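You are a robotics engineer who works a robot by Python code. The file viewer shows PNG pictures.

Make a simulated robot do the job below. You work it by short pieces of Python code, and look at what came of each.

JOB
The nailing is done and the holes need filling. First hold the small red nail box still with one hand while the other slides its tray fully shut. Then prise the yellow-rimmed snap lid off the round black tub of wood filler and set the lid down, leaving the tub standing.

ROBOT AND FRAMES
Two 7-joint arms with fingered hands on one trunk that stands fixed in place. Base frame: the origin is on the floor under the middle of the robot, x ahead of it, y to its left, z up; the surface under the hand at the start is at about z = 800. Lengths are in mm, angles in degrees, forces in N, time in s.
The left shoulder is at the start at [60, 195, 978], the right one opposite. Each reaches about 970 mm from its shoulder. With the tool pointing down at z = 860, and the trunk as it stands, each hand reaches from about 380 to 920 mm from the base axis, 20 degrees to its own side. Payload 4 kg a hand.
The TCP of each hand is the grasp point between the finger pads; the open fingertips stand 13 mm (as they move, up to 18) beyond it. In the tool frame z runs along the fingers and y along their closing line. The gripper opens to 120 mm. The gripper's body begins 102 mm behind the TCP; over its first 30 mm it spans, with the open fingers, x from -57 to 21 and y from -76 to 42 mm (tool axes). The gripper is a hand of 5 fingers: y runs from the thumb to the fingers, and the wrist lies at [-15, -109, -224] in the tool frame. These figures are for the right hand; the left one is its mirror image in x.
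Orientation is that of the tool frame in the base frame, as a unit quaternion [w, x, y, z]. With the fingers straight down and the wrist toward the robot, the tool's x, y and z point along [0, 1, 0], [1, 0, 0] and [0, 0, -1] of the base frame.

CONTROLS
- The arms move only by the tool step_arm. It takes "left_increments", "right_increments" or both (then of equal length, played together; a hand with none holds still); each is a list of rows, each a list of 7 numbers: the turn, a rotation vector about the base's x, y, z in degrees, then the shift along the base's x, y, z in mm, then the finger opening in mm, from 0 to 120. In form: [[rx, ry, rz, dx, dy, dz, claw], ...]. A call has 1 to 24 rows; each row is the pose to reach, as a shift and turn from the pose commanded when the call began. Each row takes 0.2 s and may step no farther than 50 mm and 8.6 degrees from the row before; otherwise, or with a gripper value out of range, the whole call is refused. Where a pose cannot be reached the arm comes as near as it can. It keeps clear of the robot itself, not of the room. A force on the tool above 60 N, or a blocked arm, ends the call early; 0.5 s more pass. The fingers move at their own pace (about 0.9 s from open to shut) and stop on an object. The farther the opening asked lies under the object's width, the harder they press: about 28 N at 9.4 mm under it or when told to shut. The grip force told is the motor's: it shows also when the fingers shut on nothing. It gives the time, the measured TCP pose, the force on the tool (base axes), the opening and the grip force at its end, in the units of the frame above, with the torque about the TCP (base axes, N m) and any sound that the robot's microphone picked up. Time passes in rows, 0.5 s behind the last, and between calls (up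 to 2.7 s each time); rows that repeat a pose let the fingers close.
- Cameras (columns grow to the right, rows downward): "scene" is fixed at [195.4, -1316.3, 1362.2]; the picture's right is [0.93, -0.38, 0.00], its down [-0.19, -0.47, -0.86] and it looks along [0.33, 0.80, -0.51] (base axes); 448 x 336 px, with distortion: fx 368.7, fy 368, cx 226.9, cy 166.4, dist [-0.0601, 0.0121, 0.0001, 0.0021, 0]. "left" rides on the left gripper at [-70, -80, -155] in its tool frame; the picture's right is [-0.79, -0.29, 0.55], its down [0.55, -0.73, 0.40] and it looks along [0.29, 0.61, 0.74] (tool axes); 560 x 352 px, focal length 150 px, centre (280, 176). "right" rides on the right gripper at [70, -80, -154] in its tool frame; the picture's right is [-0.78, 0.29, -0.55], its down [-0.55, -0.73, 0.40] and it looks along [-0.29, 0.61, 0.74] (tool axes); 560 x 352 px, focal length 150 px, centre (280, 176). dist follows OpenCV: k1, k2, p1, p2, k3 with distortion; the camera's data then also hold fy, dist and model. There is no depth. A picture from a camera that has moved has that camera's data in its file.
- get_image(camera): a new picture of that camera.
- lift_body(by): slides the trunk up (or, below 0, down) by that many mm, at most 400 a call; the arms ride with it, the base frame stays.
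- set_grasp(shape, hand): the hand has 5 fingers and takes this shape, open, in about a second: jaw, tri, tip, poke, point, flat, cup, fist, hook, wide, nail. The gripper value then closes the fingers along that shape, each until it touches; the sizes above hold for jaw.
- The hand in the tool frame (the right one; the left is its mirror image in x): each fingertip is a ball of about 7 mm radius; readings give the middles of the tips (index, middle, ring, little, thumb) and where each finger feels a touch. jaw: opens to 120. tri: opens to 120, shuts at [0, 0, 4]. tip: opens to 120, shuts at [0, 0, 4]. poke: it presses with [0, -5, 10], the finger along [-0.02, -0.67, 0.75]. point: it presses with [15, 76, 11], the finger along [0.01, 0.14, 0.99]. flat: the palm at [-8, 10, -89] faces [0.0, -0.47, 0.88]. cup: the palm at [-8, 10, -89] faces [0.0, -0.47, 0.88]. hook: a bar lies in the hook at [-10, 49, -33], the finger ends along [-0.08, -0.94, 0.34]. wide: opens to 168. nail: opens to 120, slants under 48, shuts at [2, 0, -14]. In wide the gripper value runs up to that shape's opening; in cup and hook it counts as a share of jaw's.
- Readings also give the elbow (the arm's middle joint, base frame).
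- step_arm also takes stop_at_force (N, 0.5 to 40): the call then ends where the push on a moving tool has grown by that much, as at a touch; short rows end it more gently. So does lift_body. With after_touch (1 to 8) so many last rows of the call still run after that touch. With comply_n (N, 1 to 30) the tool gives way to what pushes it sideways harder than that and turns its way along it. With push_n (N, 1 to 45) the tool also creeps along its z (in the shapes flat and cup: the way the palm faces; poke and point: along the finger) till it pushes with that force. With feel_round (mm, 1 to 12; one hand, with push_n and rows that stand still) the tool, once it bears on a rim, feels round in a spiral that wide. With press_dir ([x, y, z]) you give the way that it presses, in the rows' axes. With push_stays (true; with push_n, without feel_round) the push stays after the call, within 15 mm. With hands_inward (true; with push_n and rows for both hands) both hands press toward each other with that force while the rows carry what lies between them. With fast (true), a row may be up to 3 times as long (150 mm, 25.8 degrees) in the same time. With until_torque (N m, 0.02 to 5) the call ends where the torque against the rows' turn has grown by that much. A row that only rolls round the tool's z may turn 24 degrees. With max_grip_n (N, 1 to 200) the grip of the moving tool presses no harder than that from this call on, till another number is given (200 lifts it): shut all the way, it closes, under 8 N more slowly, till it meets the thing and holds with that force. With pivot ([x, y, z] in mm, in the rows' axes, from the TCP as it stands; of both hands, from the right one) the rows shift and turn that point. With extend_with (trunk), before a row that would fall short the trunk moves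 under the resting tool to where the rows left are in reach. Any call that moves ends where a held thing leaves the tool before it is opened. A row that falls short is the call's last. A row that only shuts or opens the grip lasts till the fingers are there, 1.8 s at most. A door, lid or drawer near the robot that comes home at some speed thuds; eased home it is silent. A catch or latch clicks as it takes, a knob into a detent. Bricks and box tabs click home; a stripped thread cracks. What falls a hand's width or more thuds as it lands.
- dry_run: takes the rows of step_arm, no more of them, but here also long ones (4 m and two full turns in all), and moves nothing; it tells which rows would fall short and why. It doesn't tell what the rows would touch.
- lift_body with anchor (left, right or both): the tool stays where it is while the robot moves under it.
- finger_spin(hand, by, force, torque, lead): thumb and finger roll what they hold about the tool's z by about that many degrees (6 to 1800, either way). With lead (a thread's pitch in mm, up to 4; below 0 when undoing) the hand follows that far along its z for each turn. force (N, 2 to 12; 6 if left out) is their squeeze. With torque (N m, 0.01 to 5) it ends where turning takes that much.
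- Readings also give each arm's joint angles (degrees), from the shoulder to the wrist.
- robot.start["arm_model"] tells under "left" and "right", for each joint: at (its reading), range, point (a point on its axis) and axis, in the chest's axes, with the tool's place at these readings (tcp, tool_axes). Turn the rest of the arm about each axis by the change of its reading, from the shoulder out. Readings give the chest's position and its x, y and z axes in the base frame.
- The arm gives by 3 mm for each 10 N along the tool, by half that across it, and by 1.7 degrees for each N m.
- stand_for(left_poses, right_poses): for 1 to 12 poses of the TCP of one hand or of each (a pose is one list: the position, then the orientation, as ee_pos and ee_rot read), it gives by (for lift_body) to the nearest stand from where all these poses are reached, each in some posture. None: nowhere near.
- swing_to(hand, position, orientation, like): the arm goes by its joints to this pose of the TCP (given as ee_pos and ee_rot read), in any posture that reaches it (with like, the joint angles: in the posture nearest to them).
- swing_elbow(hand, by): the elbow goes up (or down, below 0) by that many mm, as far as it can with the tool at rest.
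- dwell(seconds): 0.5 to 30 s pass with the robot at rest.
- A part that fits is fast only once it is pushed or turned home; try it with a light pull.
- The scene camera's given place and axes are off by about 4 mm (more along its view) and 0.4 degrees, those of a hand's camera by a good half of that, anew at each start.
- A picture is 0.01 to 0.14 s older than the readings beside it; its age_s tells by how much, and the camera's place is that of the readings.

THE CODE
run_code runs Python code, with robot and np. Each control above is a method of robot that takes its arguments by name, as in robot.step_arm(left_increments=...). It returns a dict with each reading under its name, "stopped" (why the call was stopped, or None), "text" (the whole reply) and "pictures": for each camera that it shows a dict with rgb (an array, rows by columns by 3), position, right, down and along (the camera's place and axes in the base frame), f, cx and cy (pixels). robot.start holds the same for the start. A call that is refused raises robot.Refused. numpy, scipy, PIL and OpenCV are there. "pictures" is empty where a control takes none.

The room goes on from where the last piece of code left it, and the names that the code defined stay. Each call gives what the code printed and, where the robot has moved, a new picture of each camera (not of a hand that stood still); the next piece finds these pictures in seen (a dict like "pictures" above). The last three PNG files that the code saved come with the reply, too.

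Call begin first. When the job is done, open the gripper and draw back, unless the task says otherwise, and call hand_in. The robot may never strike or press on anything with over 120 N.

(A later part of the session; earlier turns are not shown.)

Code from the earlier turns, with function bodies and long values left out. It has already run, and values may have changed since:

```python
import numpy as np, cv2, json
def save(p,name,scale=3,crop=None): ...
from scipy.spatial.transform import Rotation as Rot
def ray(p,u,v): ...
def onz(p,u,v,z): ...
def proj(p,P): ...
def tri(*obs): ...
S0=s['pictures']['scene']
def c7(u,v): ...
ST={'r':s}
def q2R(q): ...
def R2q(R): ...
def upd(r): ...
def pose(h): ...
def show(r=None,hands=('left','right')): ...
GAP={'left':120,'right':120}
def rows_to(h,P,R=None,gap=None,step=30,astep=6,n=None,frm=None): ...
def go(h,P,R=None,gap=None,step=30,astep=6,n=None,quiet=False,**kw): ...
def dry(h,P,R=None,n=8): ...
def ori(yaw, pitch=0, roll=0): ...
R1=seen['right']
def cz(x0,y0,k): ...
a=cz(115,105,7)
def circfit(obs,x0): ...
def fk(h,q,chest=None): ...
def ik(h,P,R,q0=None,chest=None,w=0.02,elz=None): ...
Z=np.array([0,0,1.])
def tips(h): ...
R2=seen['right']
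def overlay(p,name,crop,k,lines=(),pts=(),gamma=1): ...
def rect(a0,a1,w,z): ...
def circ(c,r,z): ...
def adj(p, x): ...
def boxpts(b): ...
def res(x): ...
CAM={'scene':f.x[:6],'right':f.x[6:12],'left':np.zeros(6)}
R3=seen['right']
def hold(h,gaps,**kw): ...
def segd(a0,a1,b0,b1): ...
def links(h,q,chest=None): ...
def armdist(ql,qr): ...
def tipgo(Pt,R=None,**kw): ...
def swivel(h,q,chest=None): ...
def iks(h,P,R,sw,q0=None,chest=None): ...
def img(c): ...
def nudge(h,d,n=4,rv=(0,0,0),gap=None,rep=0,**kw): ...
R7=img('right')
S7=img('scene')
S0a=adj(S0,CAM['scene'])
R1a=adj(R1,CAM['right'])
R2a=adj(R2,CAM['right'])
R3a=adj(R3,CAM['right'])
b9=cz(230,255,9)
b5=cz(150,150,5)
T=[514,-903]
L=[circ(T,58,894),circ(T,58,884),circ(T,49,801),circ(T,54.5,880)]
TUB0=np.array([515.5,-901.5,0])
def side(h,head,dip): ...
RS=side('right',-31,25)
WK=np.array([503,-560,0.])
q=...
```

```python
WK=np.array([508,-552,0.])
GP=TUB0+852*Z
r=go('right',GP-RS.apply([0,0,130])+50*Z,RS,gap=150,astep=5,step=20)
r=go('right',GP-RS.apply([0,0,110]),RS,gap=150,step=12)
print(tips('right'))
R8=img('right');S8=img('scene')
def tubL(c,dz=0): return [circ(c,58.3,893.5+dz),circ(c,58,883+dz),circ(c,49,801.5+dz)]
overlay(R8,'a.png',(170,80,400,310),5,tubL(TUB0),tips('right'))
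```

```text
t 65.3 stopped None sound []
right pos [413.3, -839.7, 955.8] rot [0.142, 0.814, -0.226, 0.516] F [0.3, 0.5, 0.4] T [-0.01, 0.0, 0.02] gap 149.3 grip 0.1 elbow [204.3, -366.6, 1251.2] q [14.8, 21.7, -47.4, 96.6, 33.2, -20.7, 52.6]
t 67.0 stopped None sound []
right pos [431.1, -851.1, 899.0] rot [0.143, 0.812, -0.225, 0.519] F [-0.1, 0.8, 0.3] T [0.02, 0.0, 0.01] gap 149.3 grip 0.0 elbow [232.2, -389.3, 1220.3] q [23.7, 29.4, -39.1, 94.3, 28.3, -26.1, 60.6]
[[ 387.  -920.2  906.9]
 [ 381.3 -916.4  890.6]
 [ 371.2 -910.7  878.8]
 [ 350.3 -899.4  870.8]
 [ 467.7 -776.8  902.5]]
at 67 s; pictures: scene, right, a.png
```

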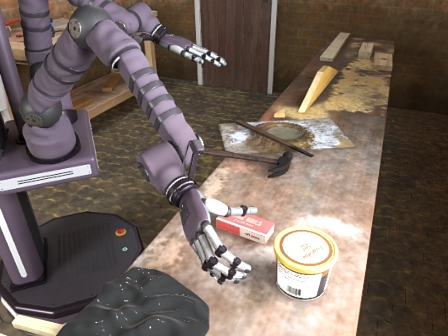

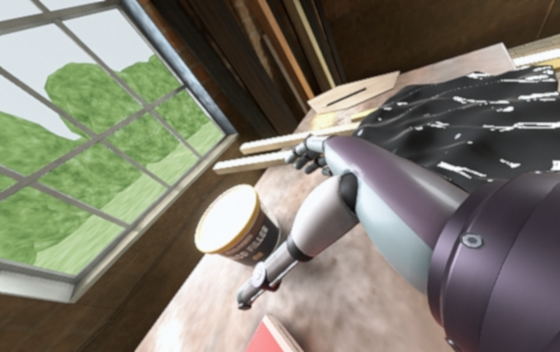

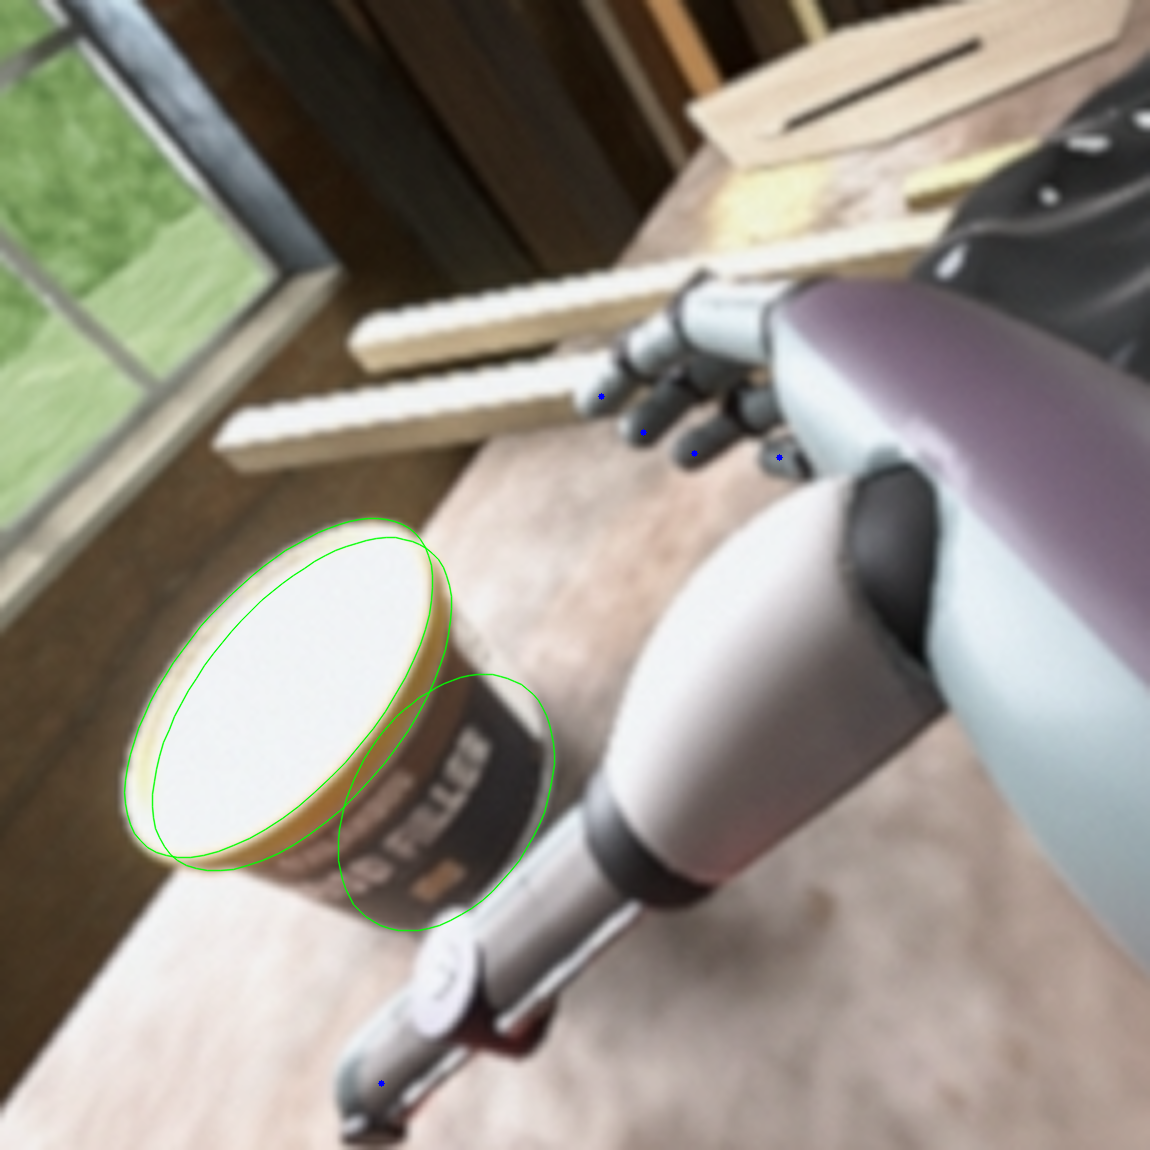

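```python
r=go('right',GP-RS.apply([0,0,40]),RS,gap=150,step=10,stop_at_force=3)
if not r['stopped']: r=go('right',GP,RS,gap=150,step=5,stop_at_force=2.5)
print(tips('right'))
R9=img('right');S9=img('scene')
overlay(R9,'a.png',(170,80,400,310),5,tubL(TUB0),tips('right'))
overlay(S9,'c.png',(190,160,360,310),7,tubL(TUB0),tips('right'))
```

```text
t 70.3 stopped None sound []
right pos [483.6, -883.7, 868.4] rot [0.143, 0.813, -0.225, 0.518] F [-0.2, -0.8, 0.3] T [-0.01, -0.02, -0.03] gap 149.3 grip 0.0 elbow [279.7, -402.2, 1162.6] q [25.6, 41.6, -40.6, 79.0, 36.5, -20.3, 59.5]
t 72.9 stopped None sound []
right pos [517.3, -899.4, 853.0] rot [0.143, 0.813, -0.225, 0.518] F [0.4, -0.4, 0.5] T [0.0, -0.01, 0.01] gap 149.3 grip 0.0 elbow [307.2, -405.0, 1122.5] q [25.7, 50.0, -45.5, 68.2, 45.5, -14.7, 57.2]
[[ 473.2 -968.5  861. ]
 [ 467.5 -964.7  844.6]
 [ 457.3 -958.9  832.9]
 [ 436.4 -947.7  825. ]
 [ 553.9 -825.1  856.4]]
at 73 s; pictures: scene, right, a.png, c.png
```

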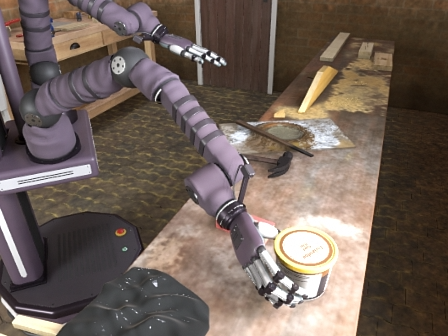

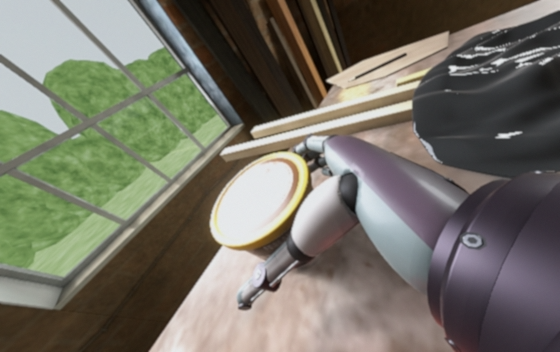

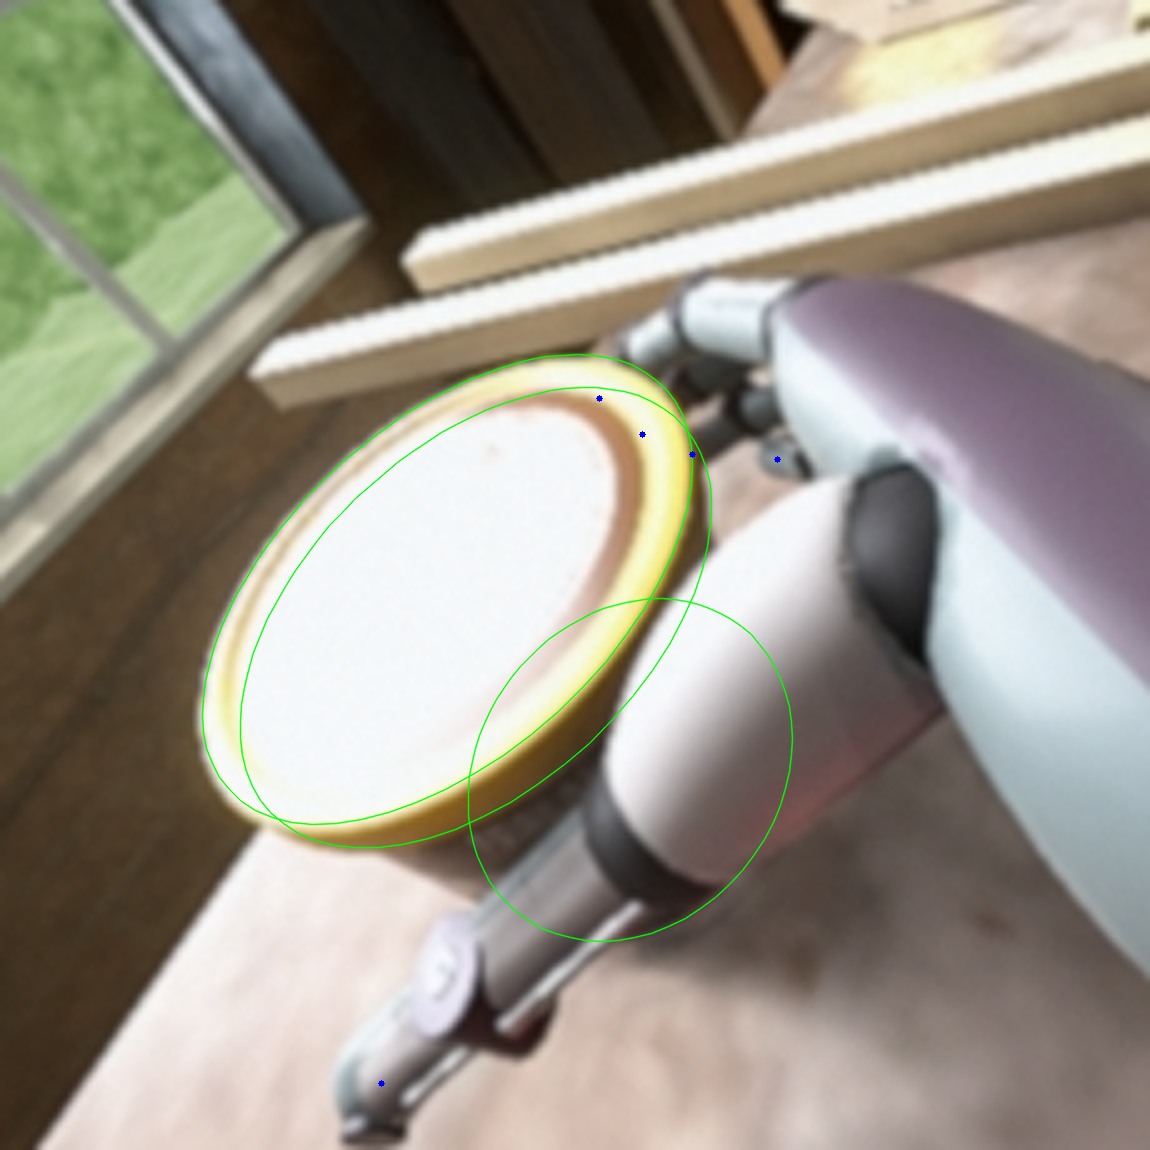

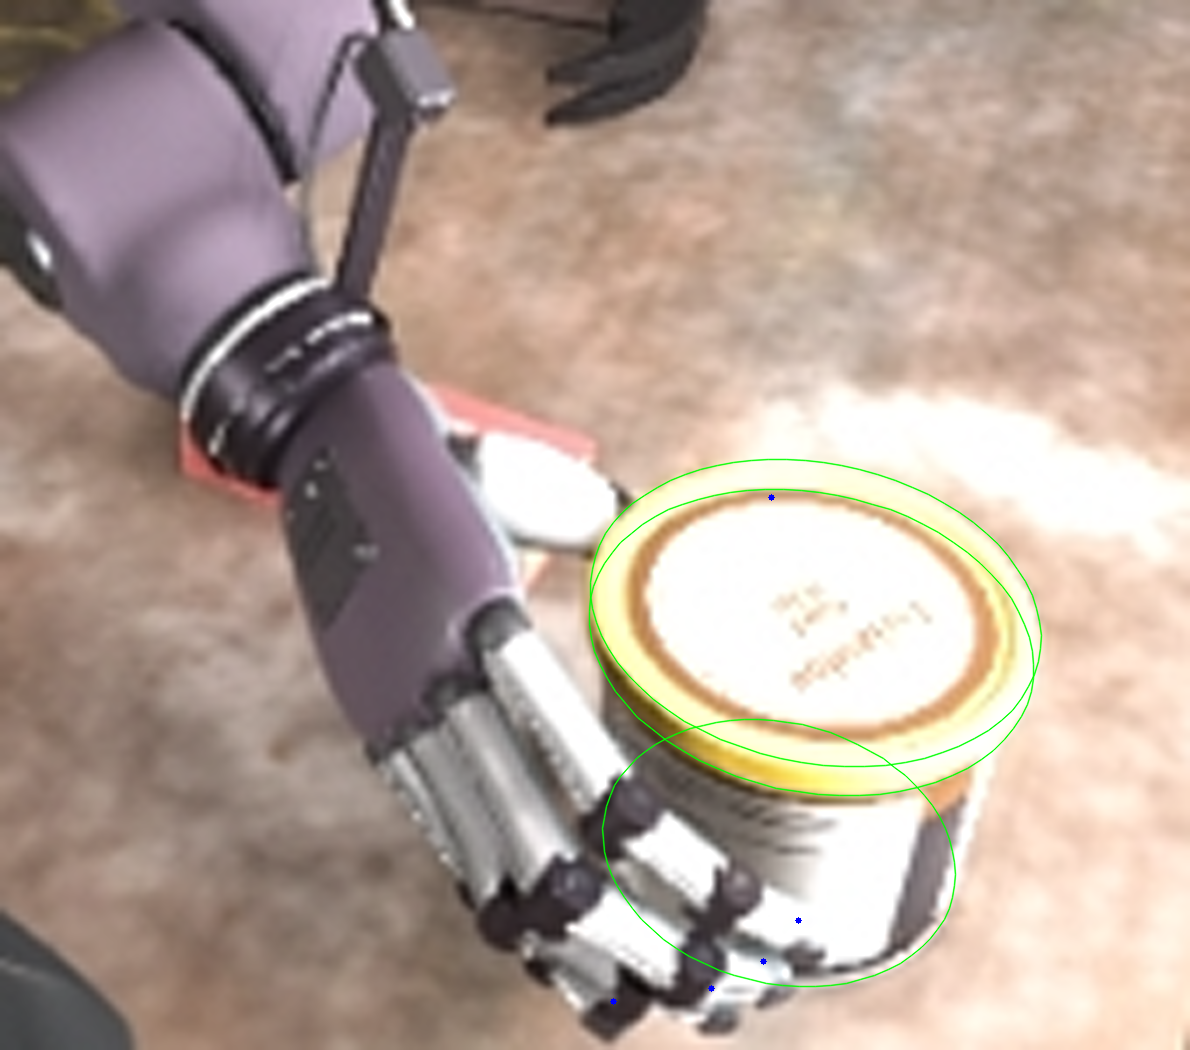

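```python
r=nudge('right',[-1.0,-2,0],n=2)
r=hold('right',[140,130,122,116,111,106,102,98,94,92,92,92],max_grip_n=30)
print(tips('right'),r['right_fingertips'])
GRIP0=pose('right')
```

```text
t 73.6 stopped None sound []
right pos [514.6, -901.9, 851.8] rot [0.143, 0.813, -0.225, 0.518] F [-0.2, -0.1, 0.5] T [0.03, -0.01, 0.01] gap 149.3 grip 0.0 elbow [307.6, -409.2, 1117.6] q [26.2, 50.0, -45.2, 67.8, 45.2, -14.6, 57.3]
t 79.0 stopped None sound []
right pos [513.7, -903.6, 852.1] rot [0.149, 0.812, -0.226, 0.516] F [2.6, -1.0, -0.8] T [0.03, 0.0, 0.02] gap 113.6 grip 21.7 elbow [309.0, -404.8, 1118.5] q [25.5, 50.7, -46.7, 67.5, 46.8, -14.5, 56.8]
    right_mean force [0.28, 0.92, -0.04]
    right_touch [[5.5, 55.1, 1.5], [-9.6, 54.4, 6.3], [-26.9, 51.3, 0.9], None, [3.5, -45.6, -22.5]]
[[ 489.2 -957.   855.9]
 [ 482.8 -954.1  839.4]
 [ 474.7 -945.4  827.1]
 [ 458.  -933.7  820.2]
 [ 547.  -857.7  849.6]] [[5.9, 58.4, 4.9], [-12.0, 59.1, 5.5], [-27.9, 55.8, 0.4], [-42.8, 54.5, -15.2], [0.1, -56.5, 4.9]]
at 79 s; pictures: scene, right
```

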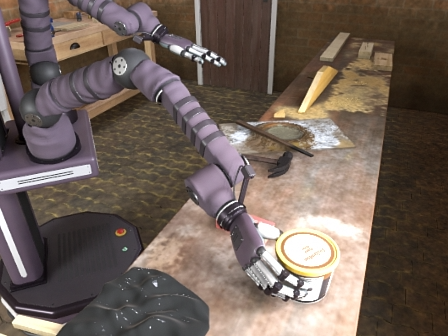

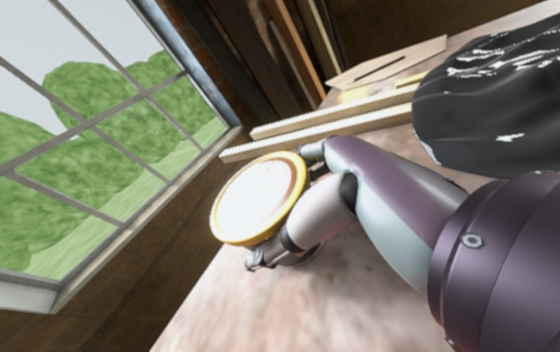

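```python
R10=adj(seen['right'],CAM['right']);S10=adj(seen['scene'],CAM['scene'])
overlay(S10,'b.png',(230,190,360,320),8,tubL(TUB0),tips('right'))
r=nudge('right',[0,0,10],n=5,rep=4)
R11=img('right');S11=img('scene')
overlay(R11,'a.png',(190,120,370,290),6,tubL(TUB0,10),tips('right'))
overlay(S11,'c.png',(230,190,360,320),8,tubL(TUB0,10),tips('right'))
```

```text
t 81.1 stopped None sound []
right pos [515.5, -904.8, 860.0] rot [0.148, 0.812, -0.226, 0.517] F [0.1, -0.2, -9.5] T [0.01, -0.01, -0.01] gap 113.7 grip 27.8 elbow [305.9, -402.0, 1122.6] q [24.7, 50.2, -47.8, 67.5, 47.7, -13.4, 56.2]
    right_mean force [0.05, 0.01, -10.39]
    right_touch [[5.5, 55.1, 2.5], [-11.1, 54.5, 4.8], [-27.5, 51.1, 1.2], None, [1.4, -46.6, -20.7]]
at 81 s; pictures: scene, right, b.png, a.png, c.png
```

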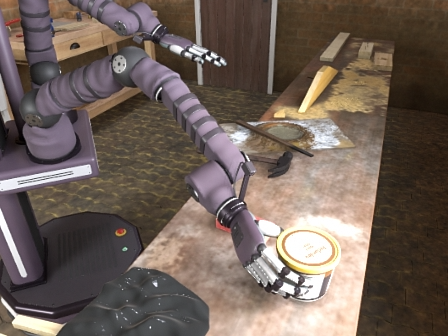

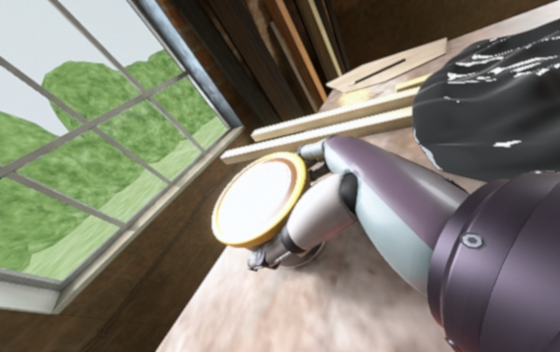

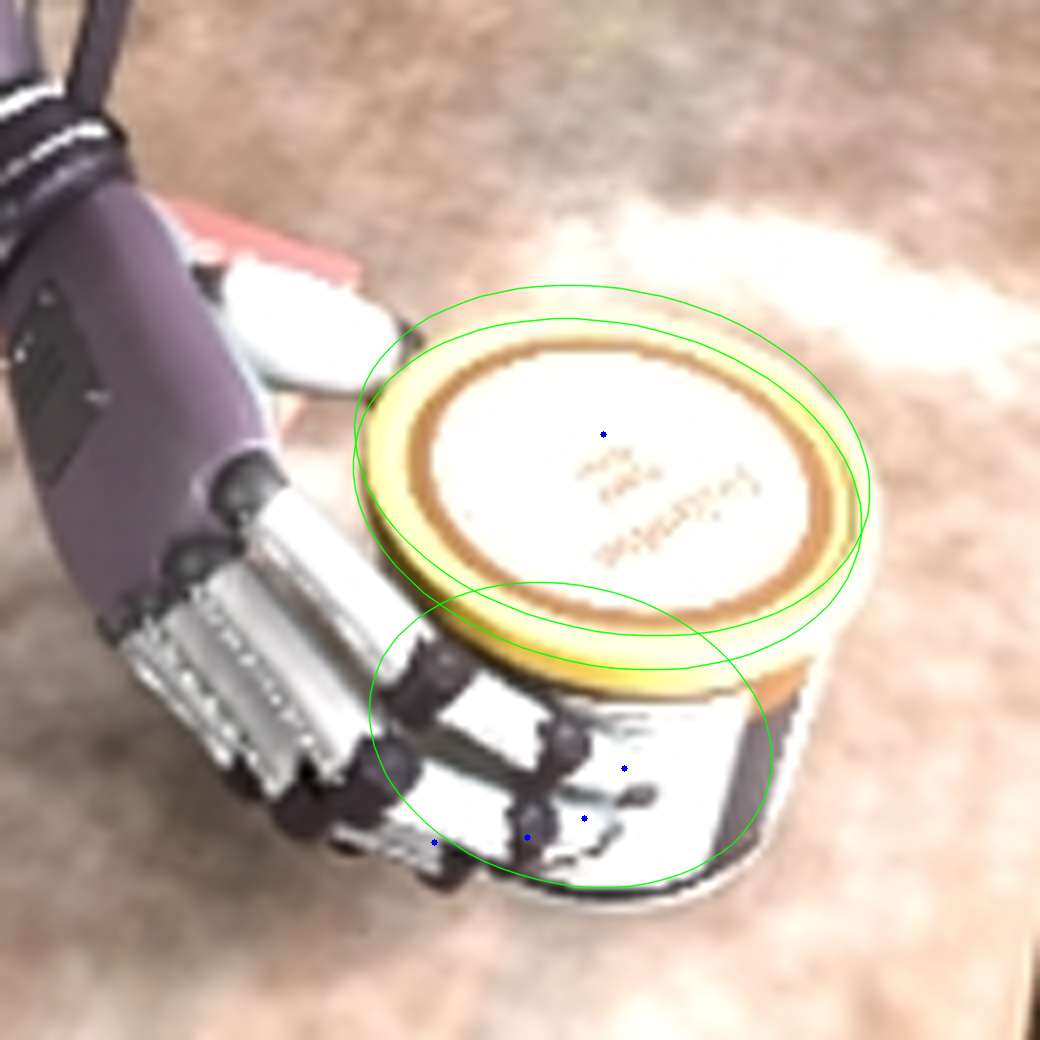

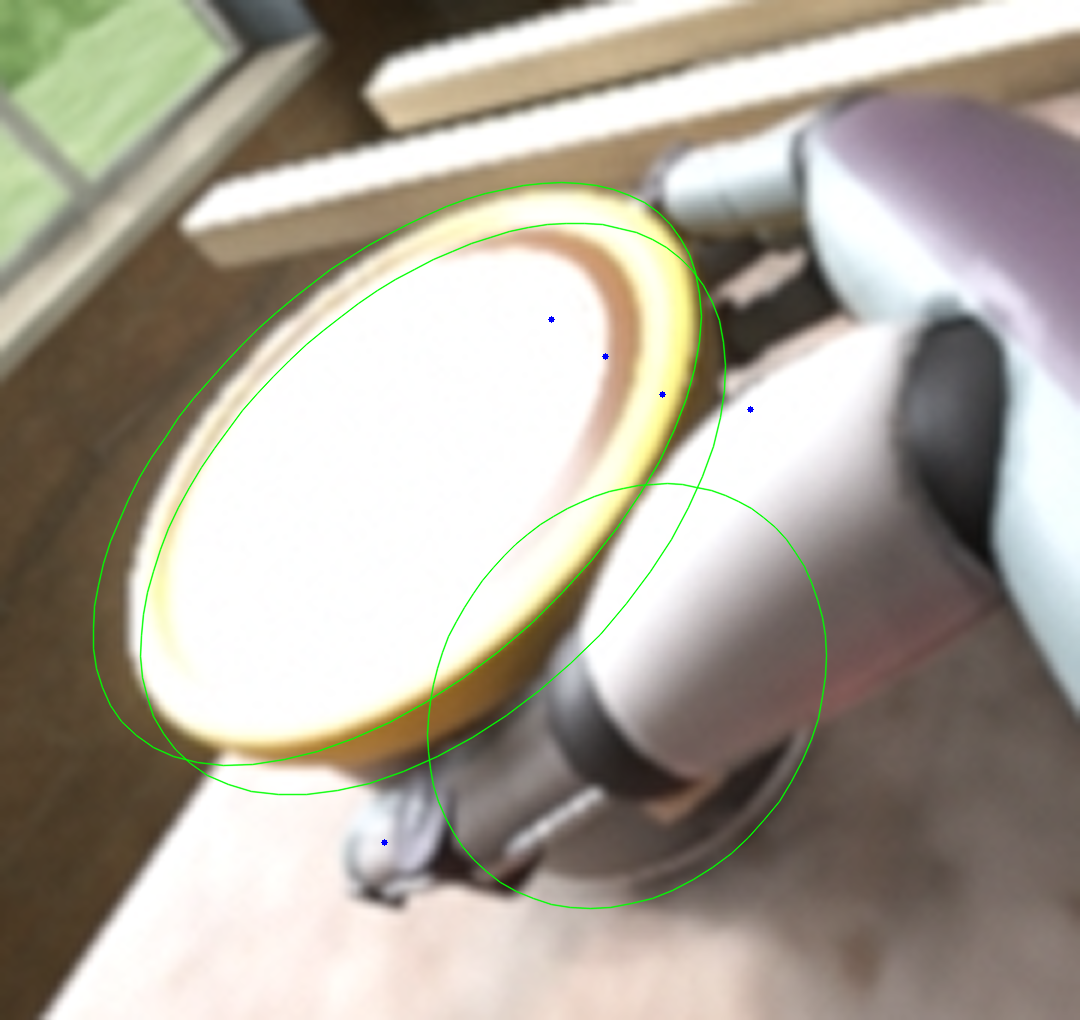

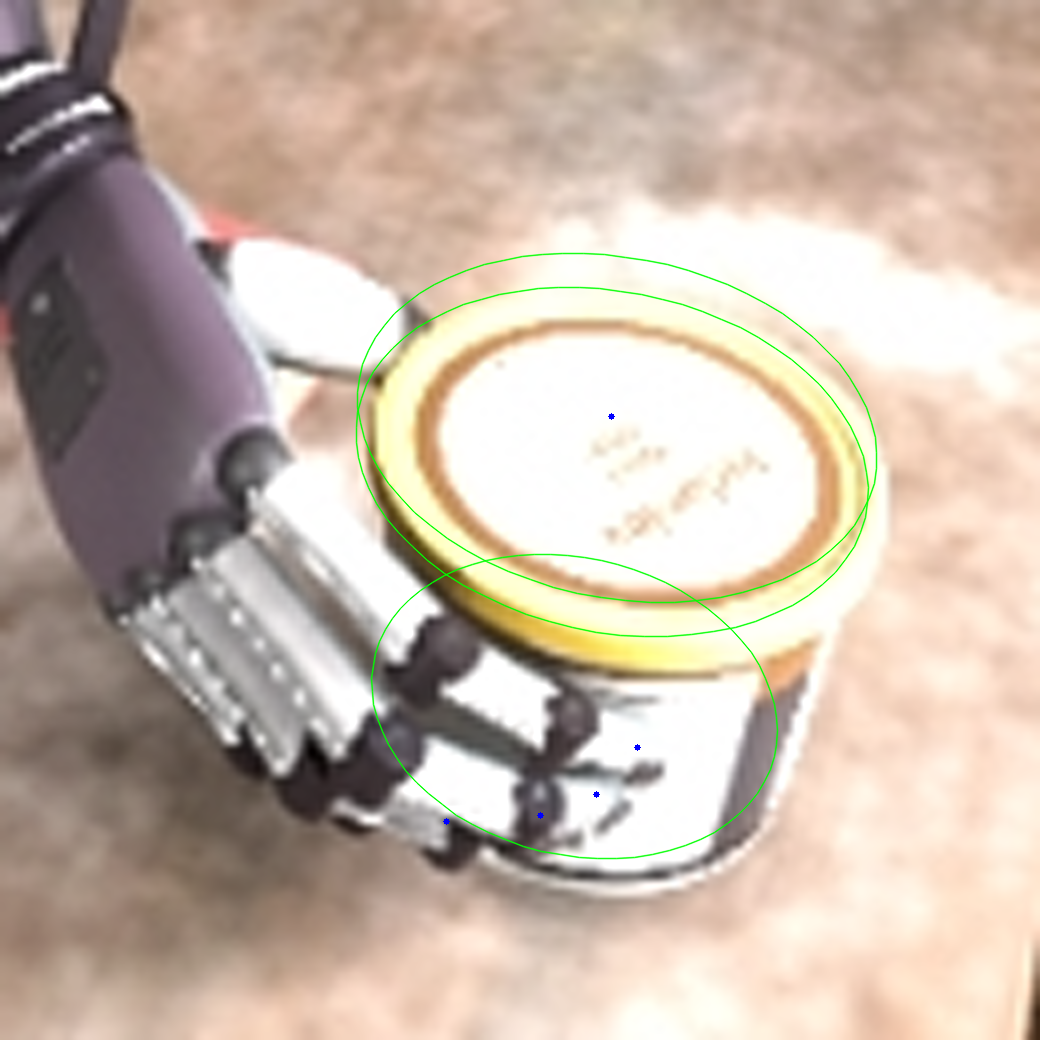

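```python
r=nudge('right',[0,0,45],n=8,rep=2)
if not r['stopped']:
    p,_=pose('right')
    d=np.array([WK[0]-p[0],WK[1]-p[1],0])
    ss=0.5-0.5*np.cos(np.pi*np.arange(1,23)/22)
    rows=[[0,0,0,*map(float,d*k),GAP['right']] for k in ss]; rows+=[rows[-1]]*2
    print(robot.dry_run(right_increments=rows)['text'])
    r=upd(robot.step_arm(right_increments=rows)); show(r,('right',))
```

```text
t 83.3 stopped None sound []
right pos [515.1, -902.8, 907.2] rot [0.148, 0.813, -0.226, 0.516] F [-0.2, 0.3, -10.6] T [0.01, -0.02, -0.02] gap 114.4 grip 27.9 elbow [309.0, -382.7, 1139.6] q [19.9, 48.4, -55.9, 67.5, 52.6, -7.6, 53.9]
    right_mean force [0.0, 0.45, -10.12]
    right_touch [[4.2, 55.2, 2.3], [-11.1, 53.7, 6.4], [-26.7, 50.8, 0.8], None, [2.5, -46.1, -21.2]]
every row is in reach
right fingertips at the last pose, as now bent (base frame): [[483.0, -605.0, 909.0], [477.0, -602.0, 895.0], [469.0, -594.0, 882.0], [452.0, -583.0, 875.0], [541.0, -506.0, 904.0]]
t 88.4 stopped None sound []
right pos [506.8, -552.6, 906.6] rot [0.148, 0.812, -0.226, 0.517] F [-0.6, -0.3, -11.5] T [0.06, 0.02, 0.02] gap 114.6 grip 28.1 elbow [226.5, -231.8, 1288.4] q [-32.5, 27.3, -59.2, 121.7, 68.3, -47.7, 41.5]
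    right_mean force [0.48, -0.1, -10.67]
    right_touch [[3.9, 54.7, 2.8], [-11.3, 53.8, 5.7], [-26.8, 51.1, 1.2], None, [1.8, -46.4, -20.9]]
at 88 s; pictures: scene, right
```

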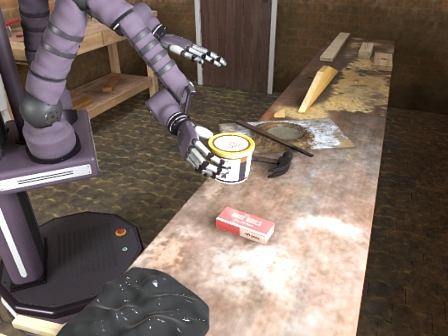

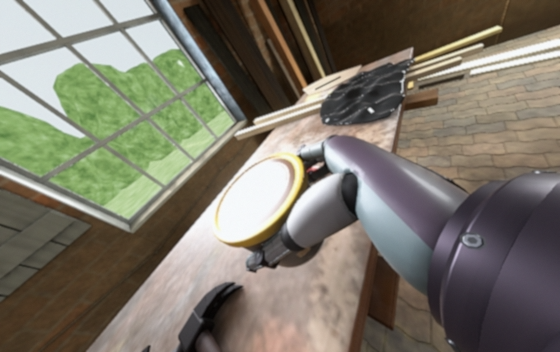

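```python
r=nudge('right',[0,0,-42],n=7,rep=1)
r=nudge('right',[0,0,-16],n=12,stop_at_force=7)
r=upd(robot.dwell(seconds=0.6)); show(r,('right',))
```

```text
t 90.3 stopped None sound []
right pos [506.7, -553.2, 865.5] rot [0.148, 0.812, -0.226, 0.517] F [-0.6, -1.1, -10.4] T [0.04, 0.01, 0.01] gap 114.7 grip 28.0 elbow [274.4, -220.0, 1260.8] q [-26.4, 35.7, -54.9, 121.9, 64.9, -47.4, 52.6]
    right_touch [[4.0, 55.3, 2.5], [-10.9, 54.1, 6.6], [-27.3, 50.2, 1.8], None, [1.1, -45.8, -21.3]]
t 93.3 stopped stopped in row 12 (right hand): the force on the tool changed by as much as was asked; the commanded pose now lies on the row's line, as far along as the tool got sound []
right pos [507.3, -551.5, 852.9] rot [0.15, 0.813, -0.224, 0.517] F [-0.4, -1.0, -5.5] T [-0.17, 0.02, -0.03] gap 114.7 grip 28.1 elbow [286.3, -218.3, 1249.4] q [-24.5, 38.1, -53.3, 121.6, 64.1, -48.0, 55.3]
    right_touch [[4.6, 55.0, 2.3], [-11.3, 53.8, 5.4], [-28.1, 50.9, 2.4], None, [2.0, -45.7, -20.3]]
t 93.9 stopped None sound []
right pos [507.6, -551.3, 853.2] rot [0.151, 0.812, -0.225, 0.517] F [-0.7, -1.2, -7.1] T [-0.14, -0.07, -0.06] gap 114.7 grip 27.7 elbow [284.9, -215.0, 1252.7] q [-24.6, 38.1, -53.3, 121.5, 64.2, -48.0, 55.2]
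    right_mean force [-0.38, -1.39, -6.03]
    right_touch [[5.3, 55.6, 2.2], [-11.1, 54.1, 6.3], [-28.2, 50.9, 1.7], None, [1.5, -45.6, -21.5]]
at 94 s; pictures: scene, right
```

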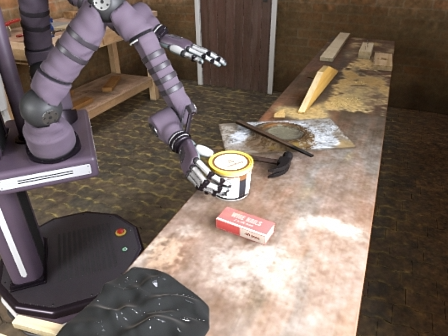

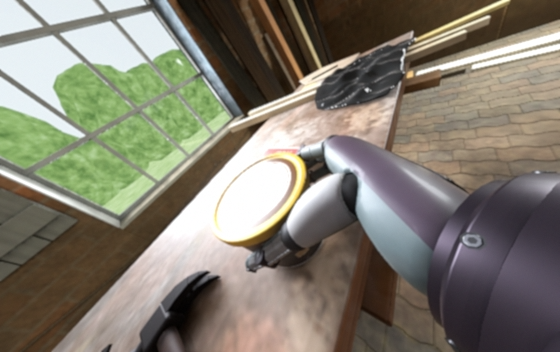

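```python
r=nudge('right',[0,0,-1.5],n=2,rep=2)
if r['right_ft_force'][2]>-3.5:
    r=hold('right',[100,106,112,118,124,130,134,134])
    SETP=pose('right')
    r=nudge('right',-RS.apply([0,0,60]),n=8,stop_at_force=4)
    if not r['stopped']: r=nudge('right',-RS.apply([0,0,15])+110*Z,n=8)
```

```text
t 94.8 stopped None sound []
right pos [507.6, -551.3, 852.7] rot [0.15, 0.812, -0.224, 0.518] F [0.4, 0.9, -3.4] T [-0.22, 0.04, -0.01] gap 114.6 grip 28.1 elbow [285.4, -220.0, 1250.9] q [-24.4, 38.3, -53.1, 121.5, 64.0, -48.1, 55.5]
    right_mean force [0.5, 0.82, -3.74]
    right_touch [[4.5, 55.1, 2.0], [-10.7, 54.4, 6.3], [-29.1, 51.0, 2.1], None, [1.8, -45.6, -20.1]]
t 98.5 stopped None sound []
right pos [507.2, -551.3, 852.7] rot [0.152, 0.813, -0.224, 0.515] F [-1.1, -0.3, 1.1] T [0.0, 0.01, 0.02] gap 135.2 grip 0.1 elbow [285.4, -220.0, 1250.9] q [-24.4, 38.3, -53.2, 121.5, 64.1, -48.1, 55.2]
    right_mean force [0.03, -0.21, -2.0]
t 101.3 stopped None sound []
right pos [461.4, -523.6, 876.8] rot [0.147, 0.813, -0.226, 0.516] F [-0.1, -0.9, -0.9] T [0.03, -0.01, -0.02] gap 135.2 grip 0.0 elbow [236.8, -226.0, 1287.5] q [-32.9, 29.3, -57.0, 131.7, 63.5, -53.0, 53.6]
t 103.8 stopped None sound []
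right pos [450.6, -517.0, 992.9] rot [0.148, 0.812, -0.226, 0.518] F [-1.0, -1.2, -0.7] T [-0.01, -0.02, -0.02] gap 135.2 grip 0.1 elbow [43.7, -388.5, 1274.1] q [-54.8, -15.5, -60.5, 131.4, 66.7, -78.3, 11.0]
at 104 s; pictures: scene, right
```

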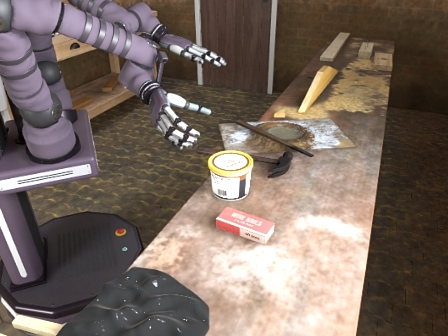

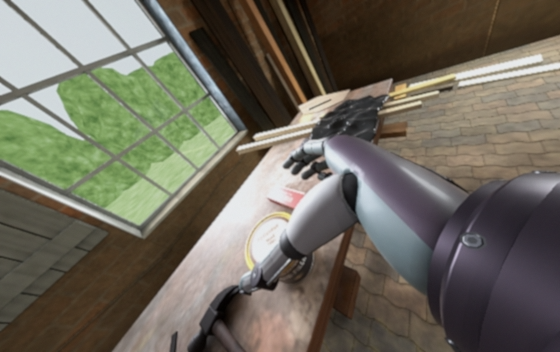

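```python
RT=ori(-6)
print(dry('right',[480,-660,1010],RT,n=20))
RLs=side('left',-86,15)
ql=None
for P in [WK+852*Z-RLs.apply([0,0,120])+60*Z,WK+852*Z-RLs.apply([0,0,120]),WK+852*Z]:
    ql,e=ik('left',P,RLs,q0=ql); print(P,ql,round(e,1),fk('left',ql)[2][[3,5]].round(0).tolist(),robot.stand_for(left_poses=[[*P,*R2q(RLs)]])['text'])
for sw in (0,-20,-40):
    qr,e=iks('right',WK+891*Z,RT,sw,q0=[40,0,-9,89,-19,39,10]); print(sw,qr,round(e,1),fk('right',qr)[2][[3,5]].round(0).tolist(),armdist(ql,qr))
```

```text
every row is in reach
right fingertips at the last pose, as now bent (base frame): [[553.0, -662.0, 1009.0], [552.0, -679.0, 1009.0], [550.0, -696.0, 1014.0], [549.0, -712.0, 1032.0], [406.0, -652.0, 1013.0]]
[ 499.9 -436.4  943.1] [-66.9  58.3 -11.2  93.6  21.  -33.6  65. ] 0.0 [[192.0, -26.0, 1222.0], [376.0, -225.0, 986.0]] by: 0.0
[ 499.9 -436.4  883.1] [-64.5  64.7  -9.2  93.5  18.2 -40.2  67.4] 0.0 [[209.0, -46.0, 1190.0], [376.0, -225.0, 926.0]] by: 0.0
[ 508. -552.  852.] [-68.1  82.9 -12.   60.8  35.5 -26.3  55.2] 0.0 [[199.0, -109.0, 1096.0], [384.0, -340.0, 895.0]] by: 0.0
0 [ -4.1  15.6 -44.9  95.   28.8  32.9 -54.6] 0.0 [[182.0, -325.0, 1284.0], [398.0, -556.0, 1115.0]] {'up-up': 163, 'fore-up': 157, 'fore-hand': 256, 'hand-hand': 125}
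-20 [ 65.5  10.7  37.2 102.8 -11.2  25.7 -24. ] 0.0 [[120.0, -384.0, 1271.0], [398.0, -556.0, 1115.0]] {'up-up': 187, 'fore-up': 181, 'fore-hand': 256, 'hand-hand': 125}
-40 [100.9  22.7  80.5 109.  -48.5  29.2   4.4] 0.0 [[70.0, -442.0, 1231.0], [398.0, -556.0, 1115.0]] {'up-up': 199, 'fore-up': 193, 'fore-hand': 256, 'hand-hand': 125}
at 104 s; pictures: scene
```

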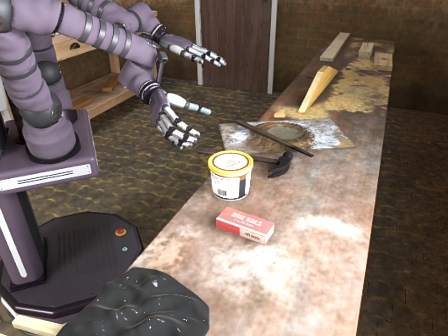

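```python
r=go('right',[480,-660,1010],RT,gap=140,astep=5,step=20)
r=upd(robot.set_grasp(shape='wide',hand='left')); GAP['left']=140
R12=img('right');S12=img('scene')
WKe=np.array([510,-556,0.])
overlay(R12,'a.png',(130,110,300,280),6,tubL(WKe))
overlay(S12,'c.png',(190,135,280,210),11,tubL(WKe))
```

```text
t 112.1 stopped None sound []
right pos [478.8, -660.0, 1010.3] rot [0.0, 0.744, 0.669, -0.001] F [-1.1, -0.3, 0.8] T [0.0, 0.01, -0.01] gap 140.4 grip 0.1 elbow [130.9, -387.4, 1265.0] q [55.9, 12.4, 19.2, 72.4, 3.0, 53.1, -40.4]
at 113 s; pictures: scene, right, left, a.png, c.png
```

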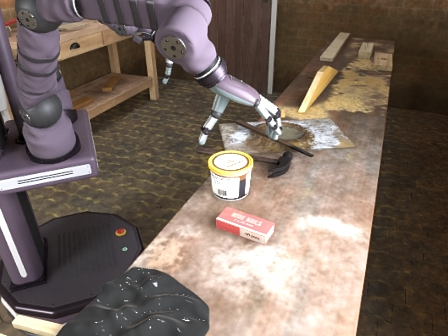

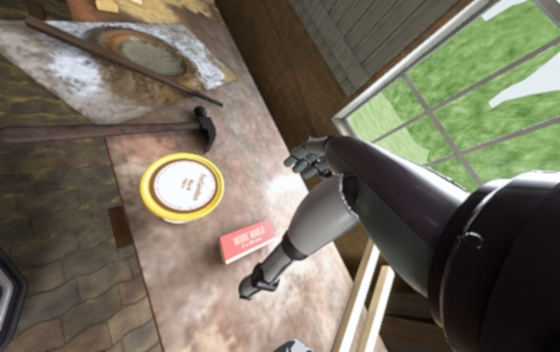

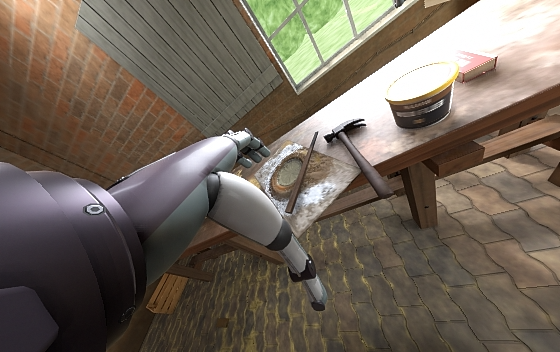

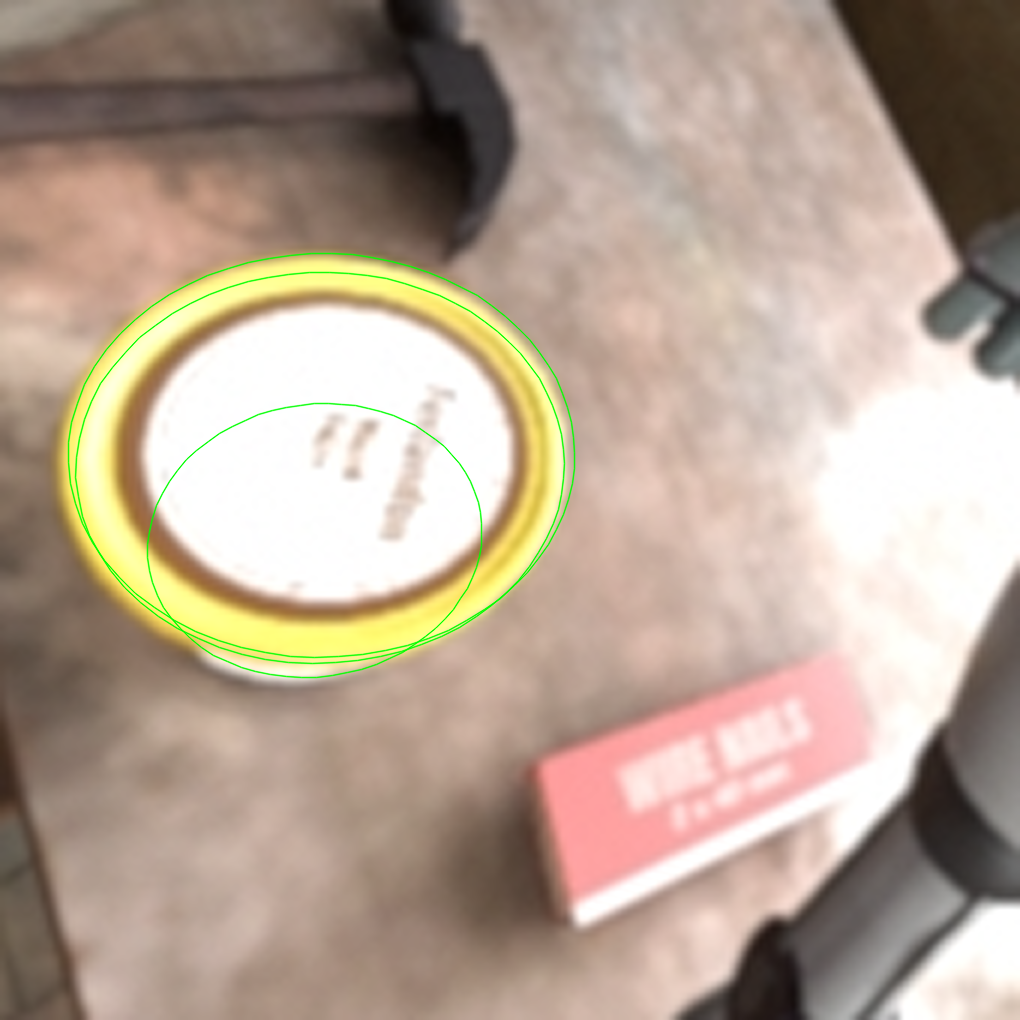

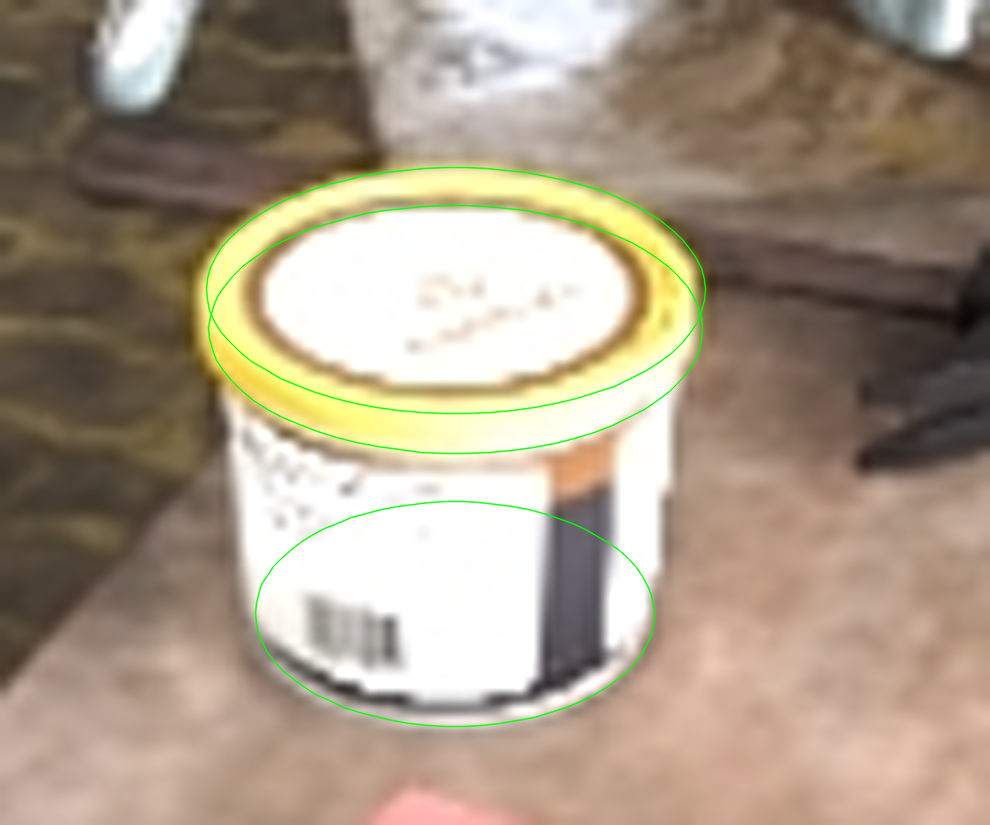

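```python
WK=np.array([508,-555.5,0.])
LP=WK+852*Z
print(dry('left',LP-RLs.apply([0,0,130])+70*Z,RLs,n=20))
r=go('left',LP-RLs.apply([0,0,130])+70*Z,RLs,gap=142,astep=5,step=20)
print(tips('left'),armdist(r['left_joint angles'],r['right_joint angles']))
L1=img('left')
overlay(L1,'a.png',(170,80,400,310),5,tubL(WK),tips('left'))
```

```text
every row is in reach
left fingertips at the last pose, as now bent (base frame): [[591.0, -413.0, 964.0], [593.0, -409.0, 947.0], [590.0, -400.0, 933.0], [588.0, -377.0, 920.0], [413.0, -426.0, 961.0]]
t 116.8 stopped None sound []
left pos [500.1, -432.1, 955.9] rot [0.446, 0.541, 0.581, -0.413] F [-0.4, -0.5, -0.2] T [0.04, 0.02, -0.01] gap 143.3 grip 0.0 elbow [219.6, 7.0, 1235.2] q [-58.7, 54.4, -0.8, 94.4, 24.4, -34.1, 52.8]
[[ 577.8 -426.4  961.9]
 [ 577.5 -421.1  946.2]
 [ 577.  -411.9  932.5]
 [ 574.9 -392.5  919.3]
 [ 422.1 -432.5  956.5]] {}
at 117 s; pictures: scene, left, a.png
```

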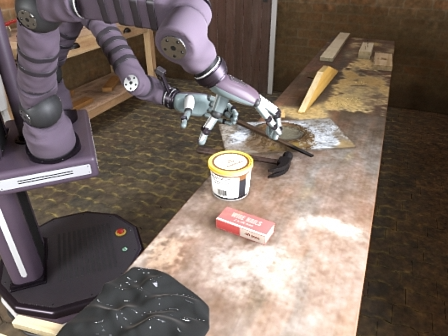

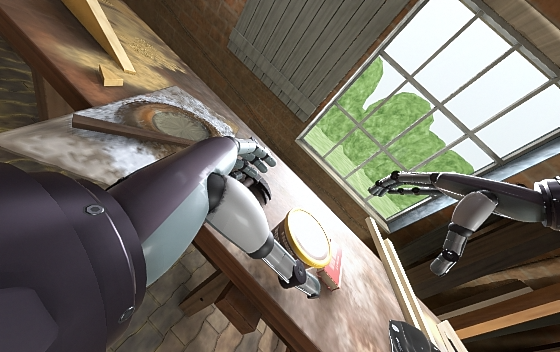

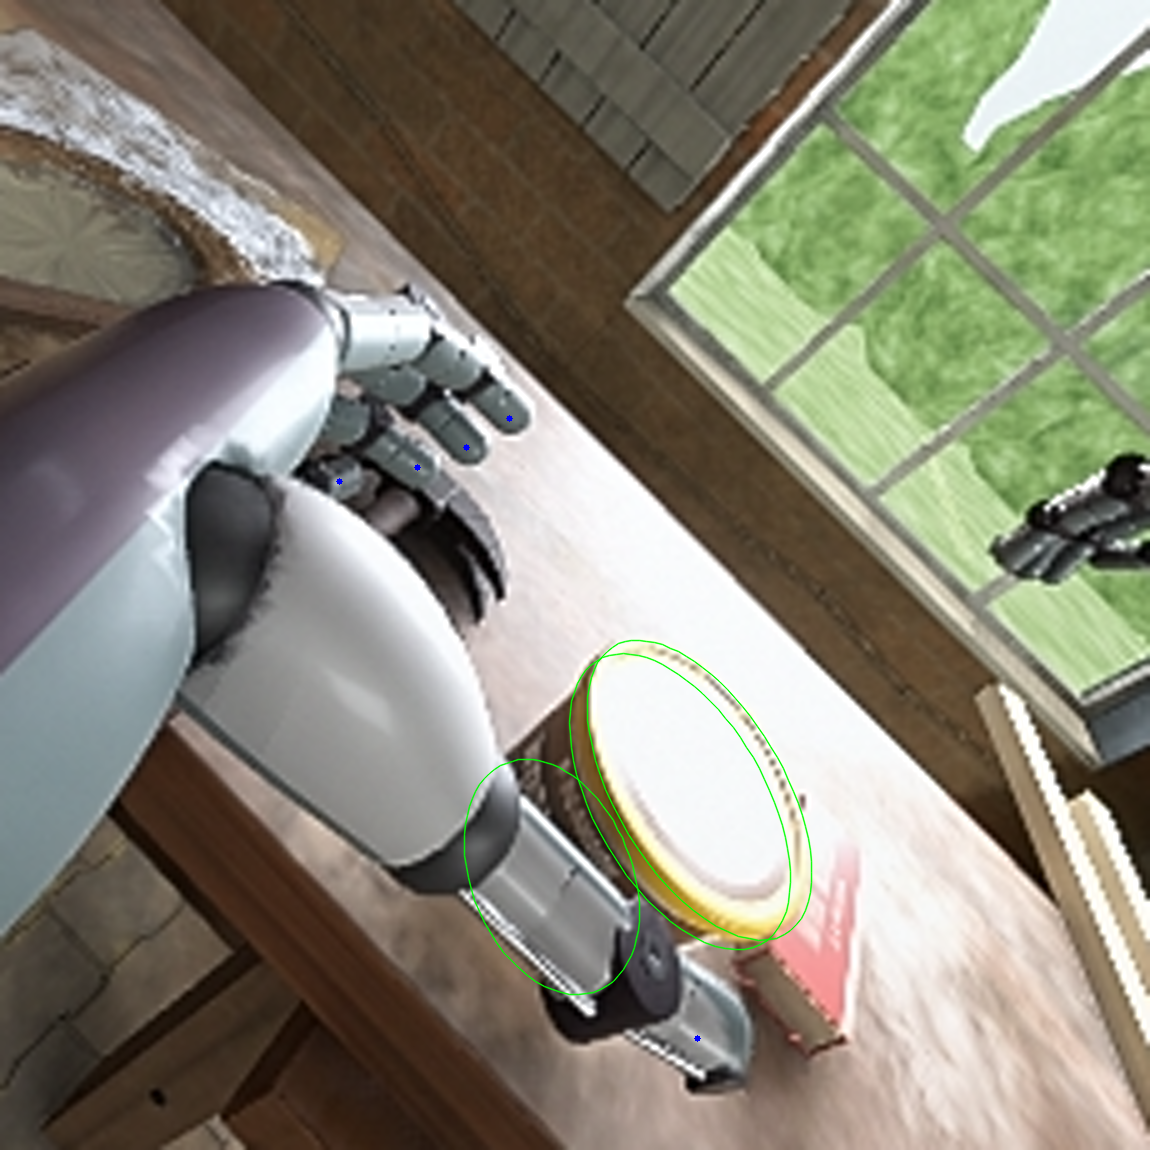

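```python
LP=WK+852*Z-3*RLs.apply([0,1,0])
r=go('left',LP-RLs.apply([0,0,55])+18*Z,RLs,gap=142,step=10,stop_at_force=3)
if not r['stopped']: r=go('left',LP,RLs,gap=142,step=5,stop_at_force=2.5)
print(tips('left'),armdist(r['left_joint angles'],r['right_joint angles']))
R13=img('right')
overlay(R13,'a.png',(60,60,300,280),5,tubL(WK),tips('left'))
```

```text
t 121.3 stopped None sound []
left pos [501.0, -500.8, 881.9] rot [0.445, 0.54, 0.58, -0.417] F [0.5, 1.2, 0.4] T [0.0, -0.01, 0.0] gap 143.3 grip 0.0 elbow [232.3, -58.0, 1161.0] q [-59.7, 70.1, 0.5, 78.7, 27.2, -34.9, 50.6]
t 124.4 stopped None sound []
left pos [504.2, -555.2, 852.5] rot [0.445, 0.54, 0.58, -0.417] F [-0.7, -0.4, 0.4] T [-0.03, -0.01, -0.02] gap 143.3 grip 0.1 elbow [224.1, -91.5, 1102.0] q [-62.5, 80.9, -1.8, 61.6, 34.8, -29.2, 45.5]
[[ 581.9 -549.8  858.1]
 [ 581.6 -544.6  842.4]
 [ 581.1 -535.5  828.5]
 [ 579.  -516.2  815.3]
 [ 426.2 -555.3  853.5]] {'up-up': 215, 'fore-up': 204}
at 124 s; pictures: scene, left, a.png
```

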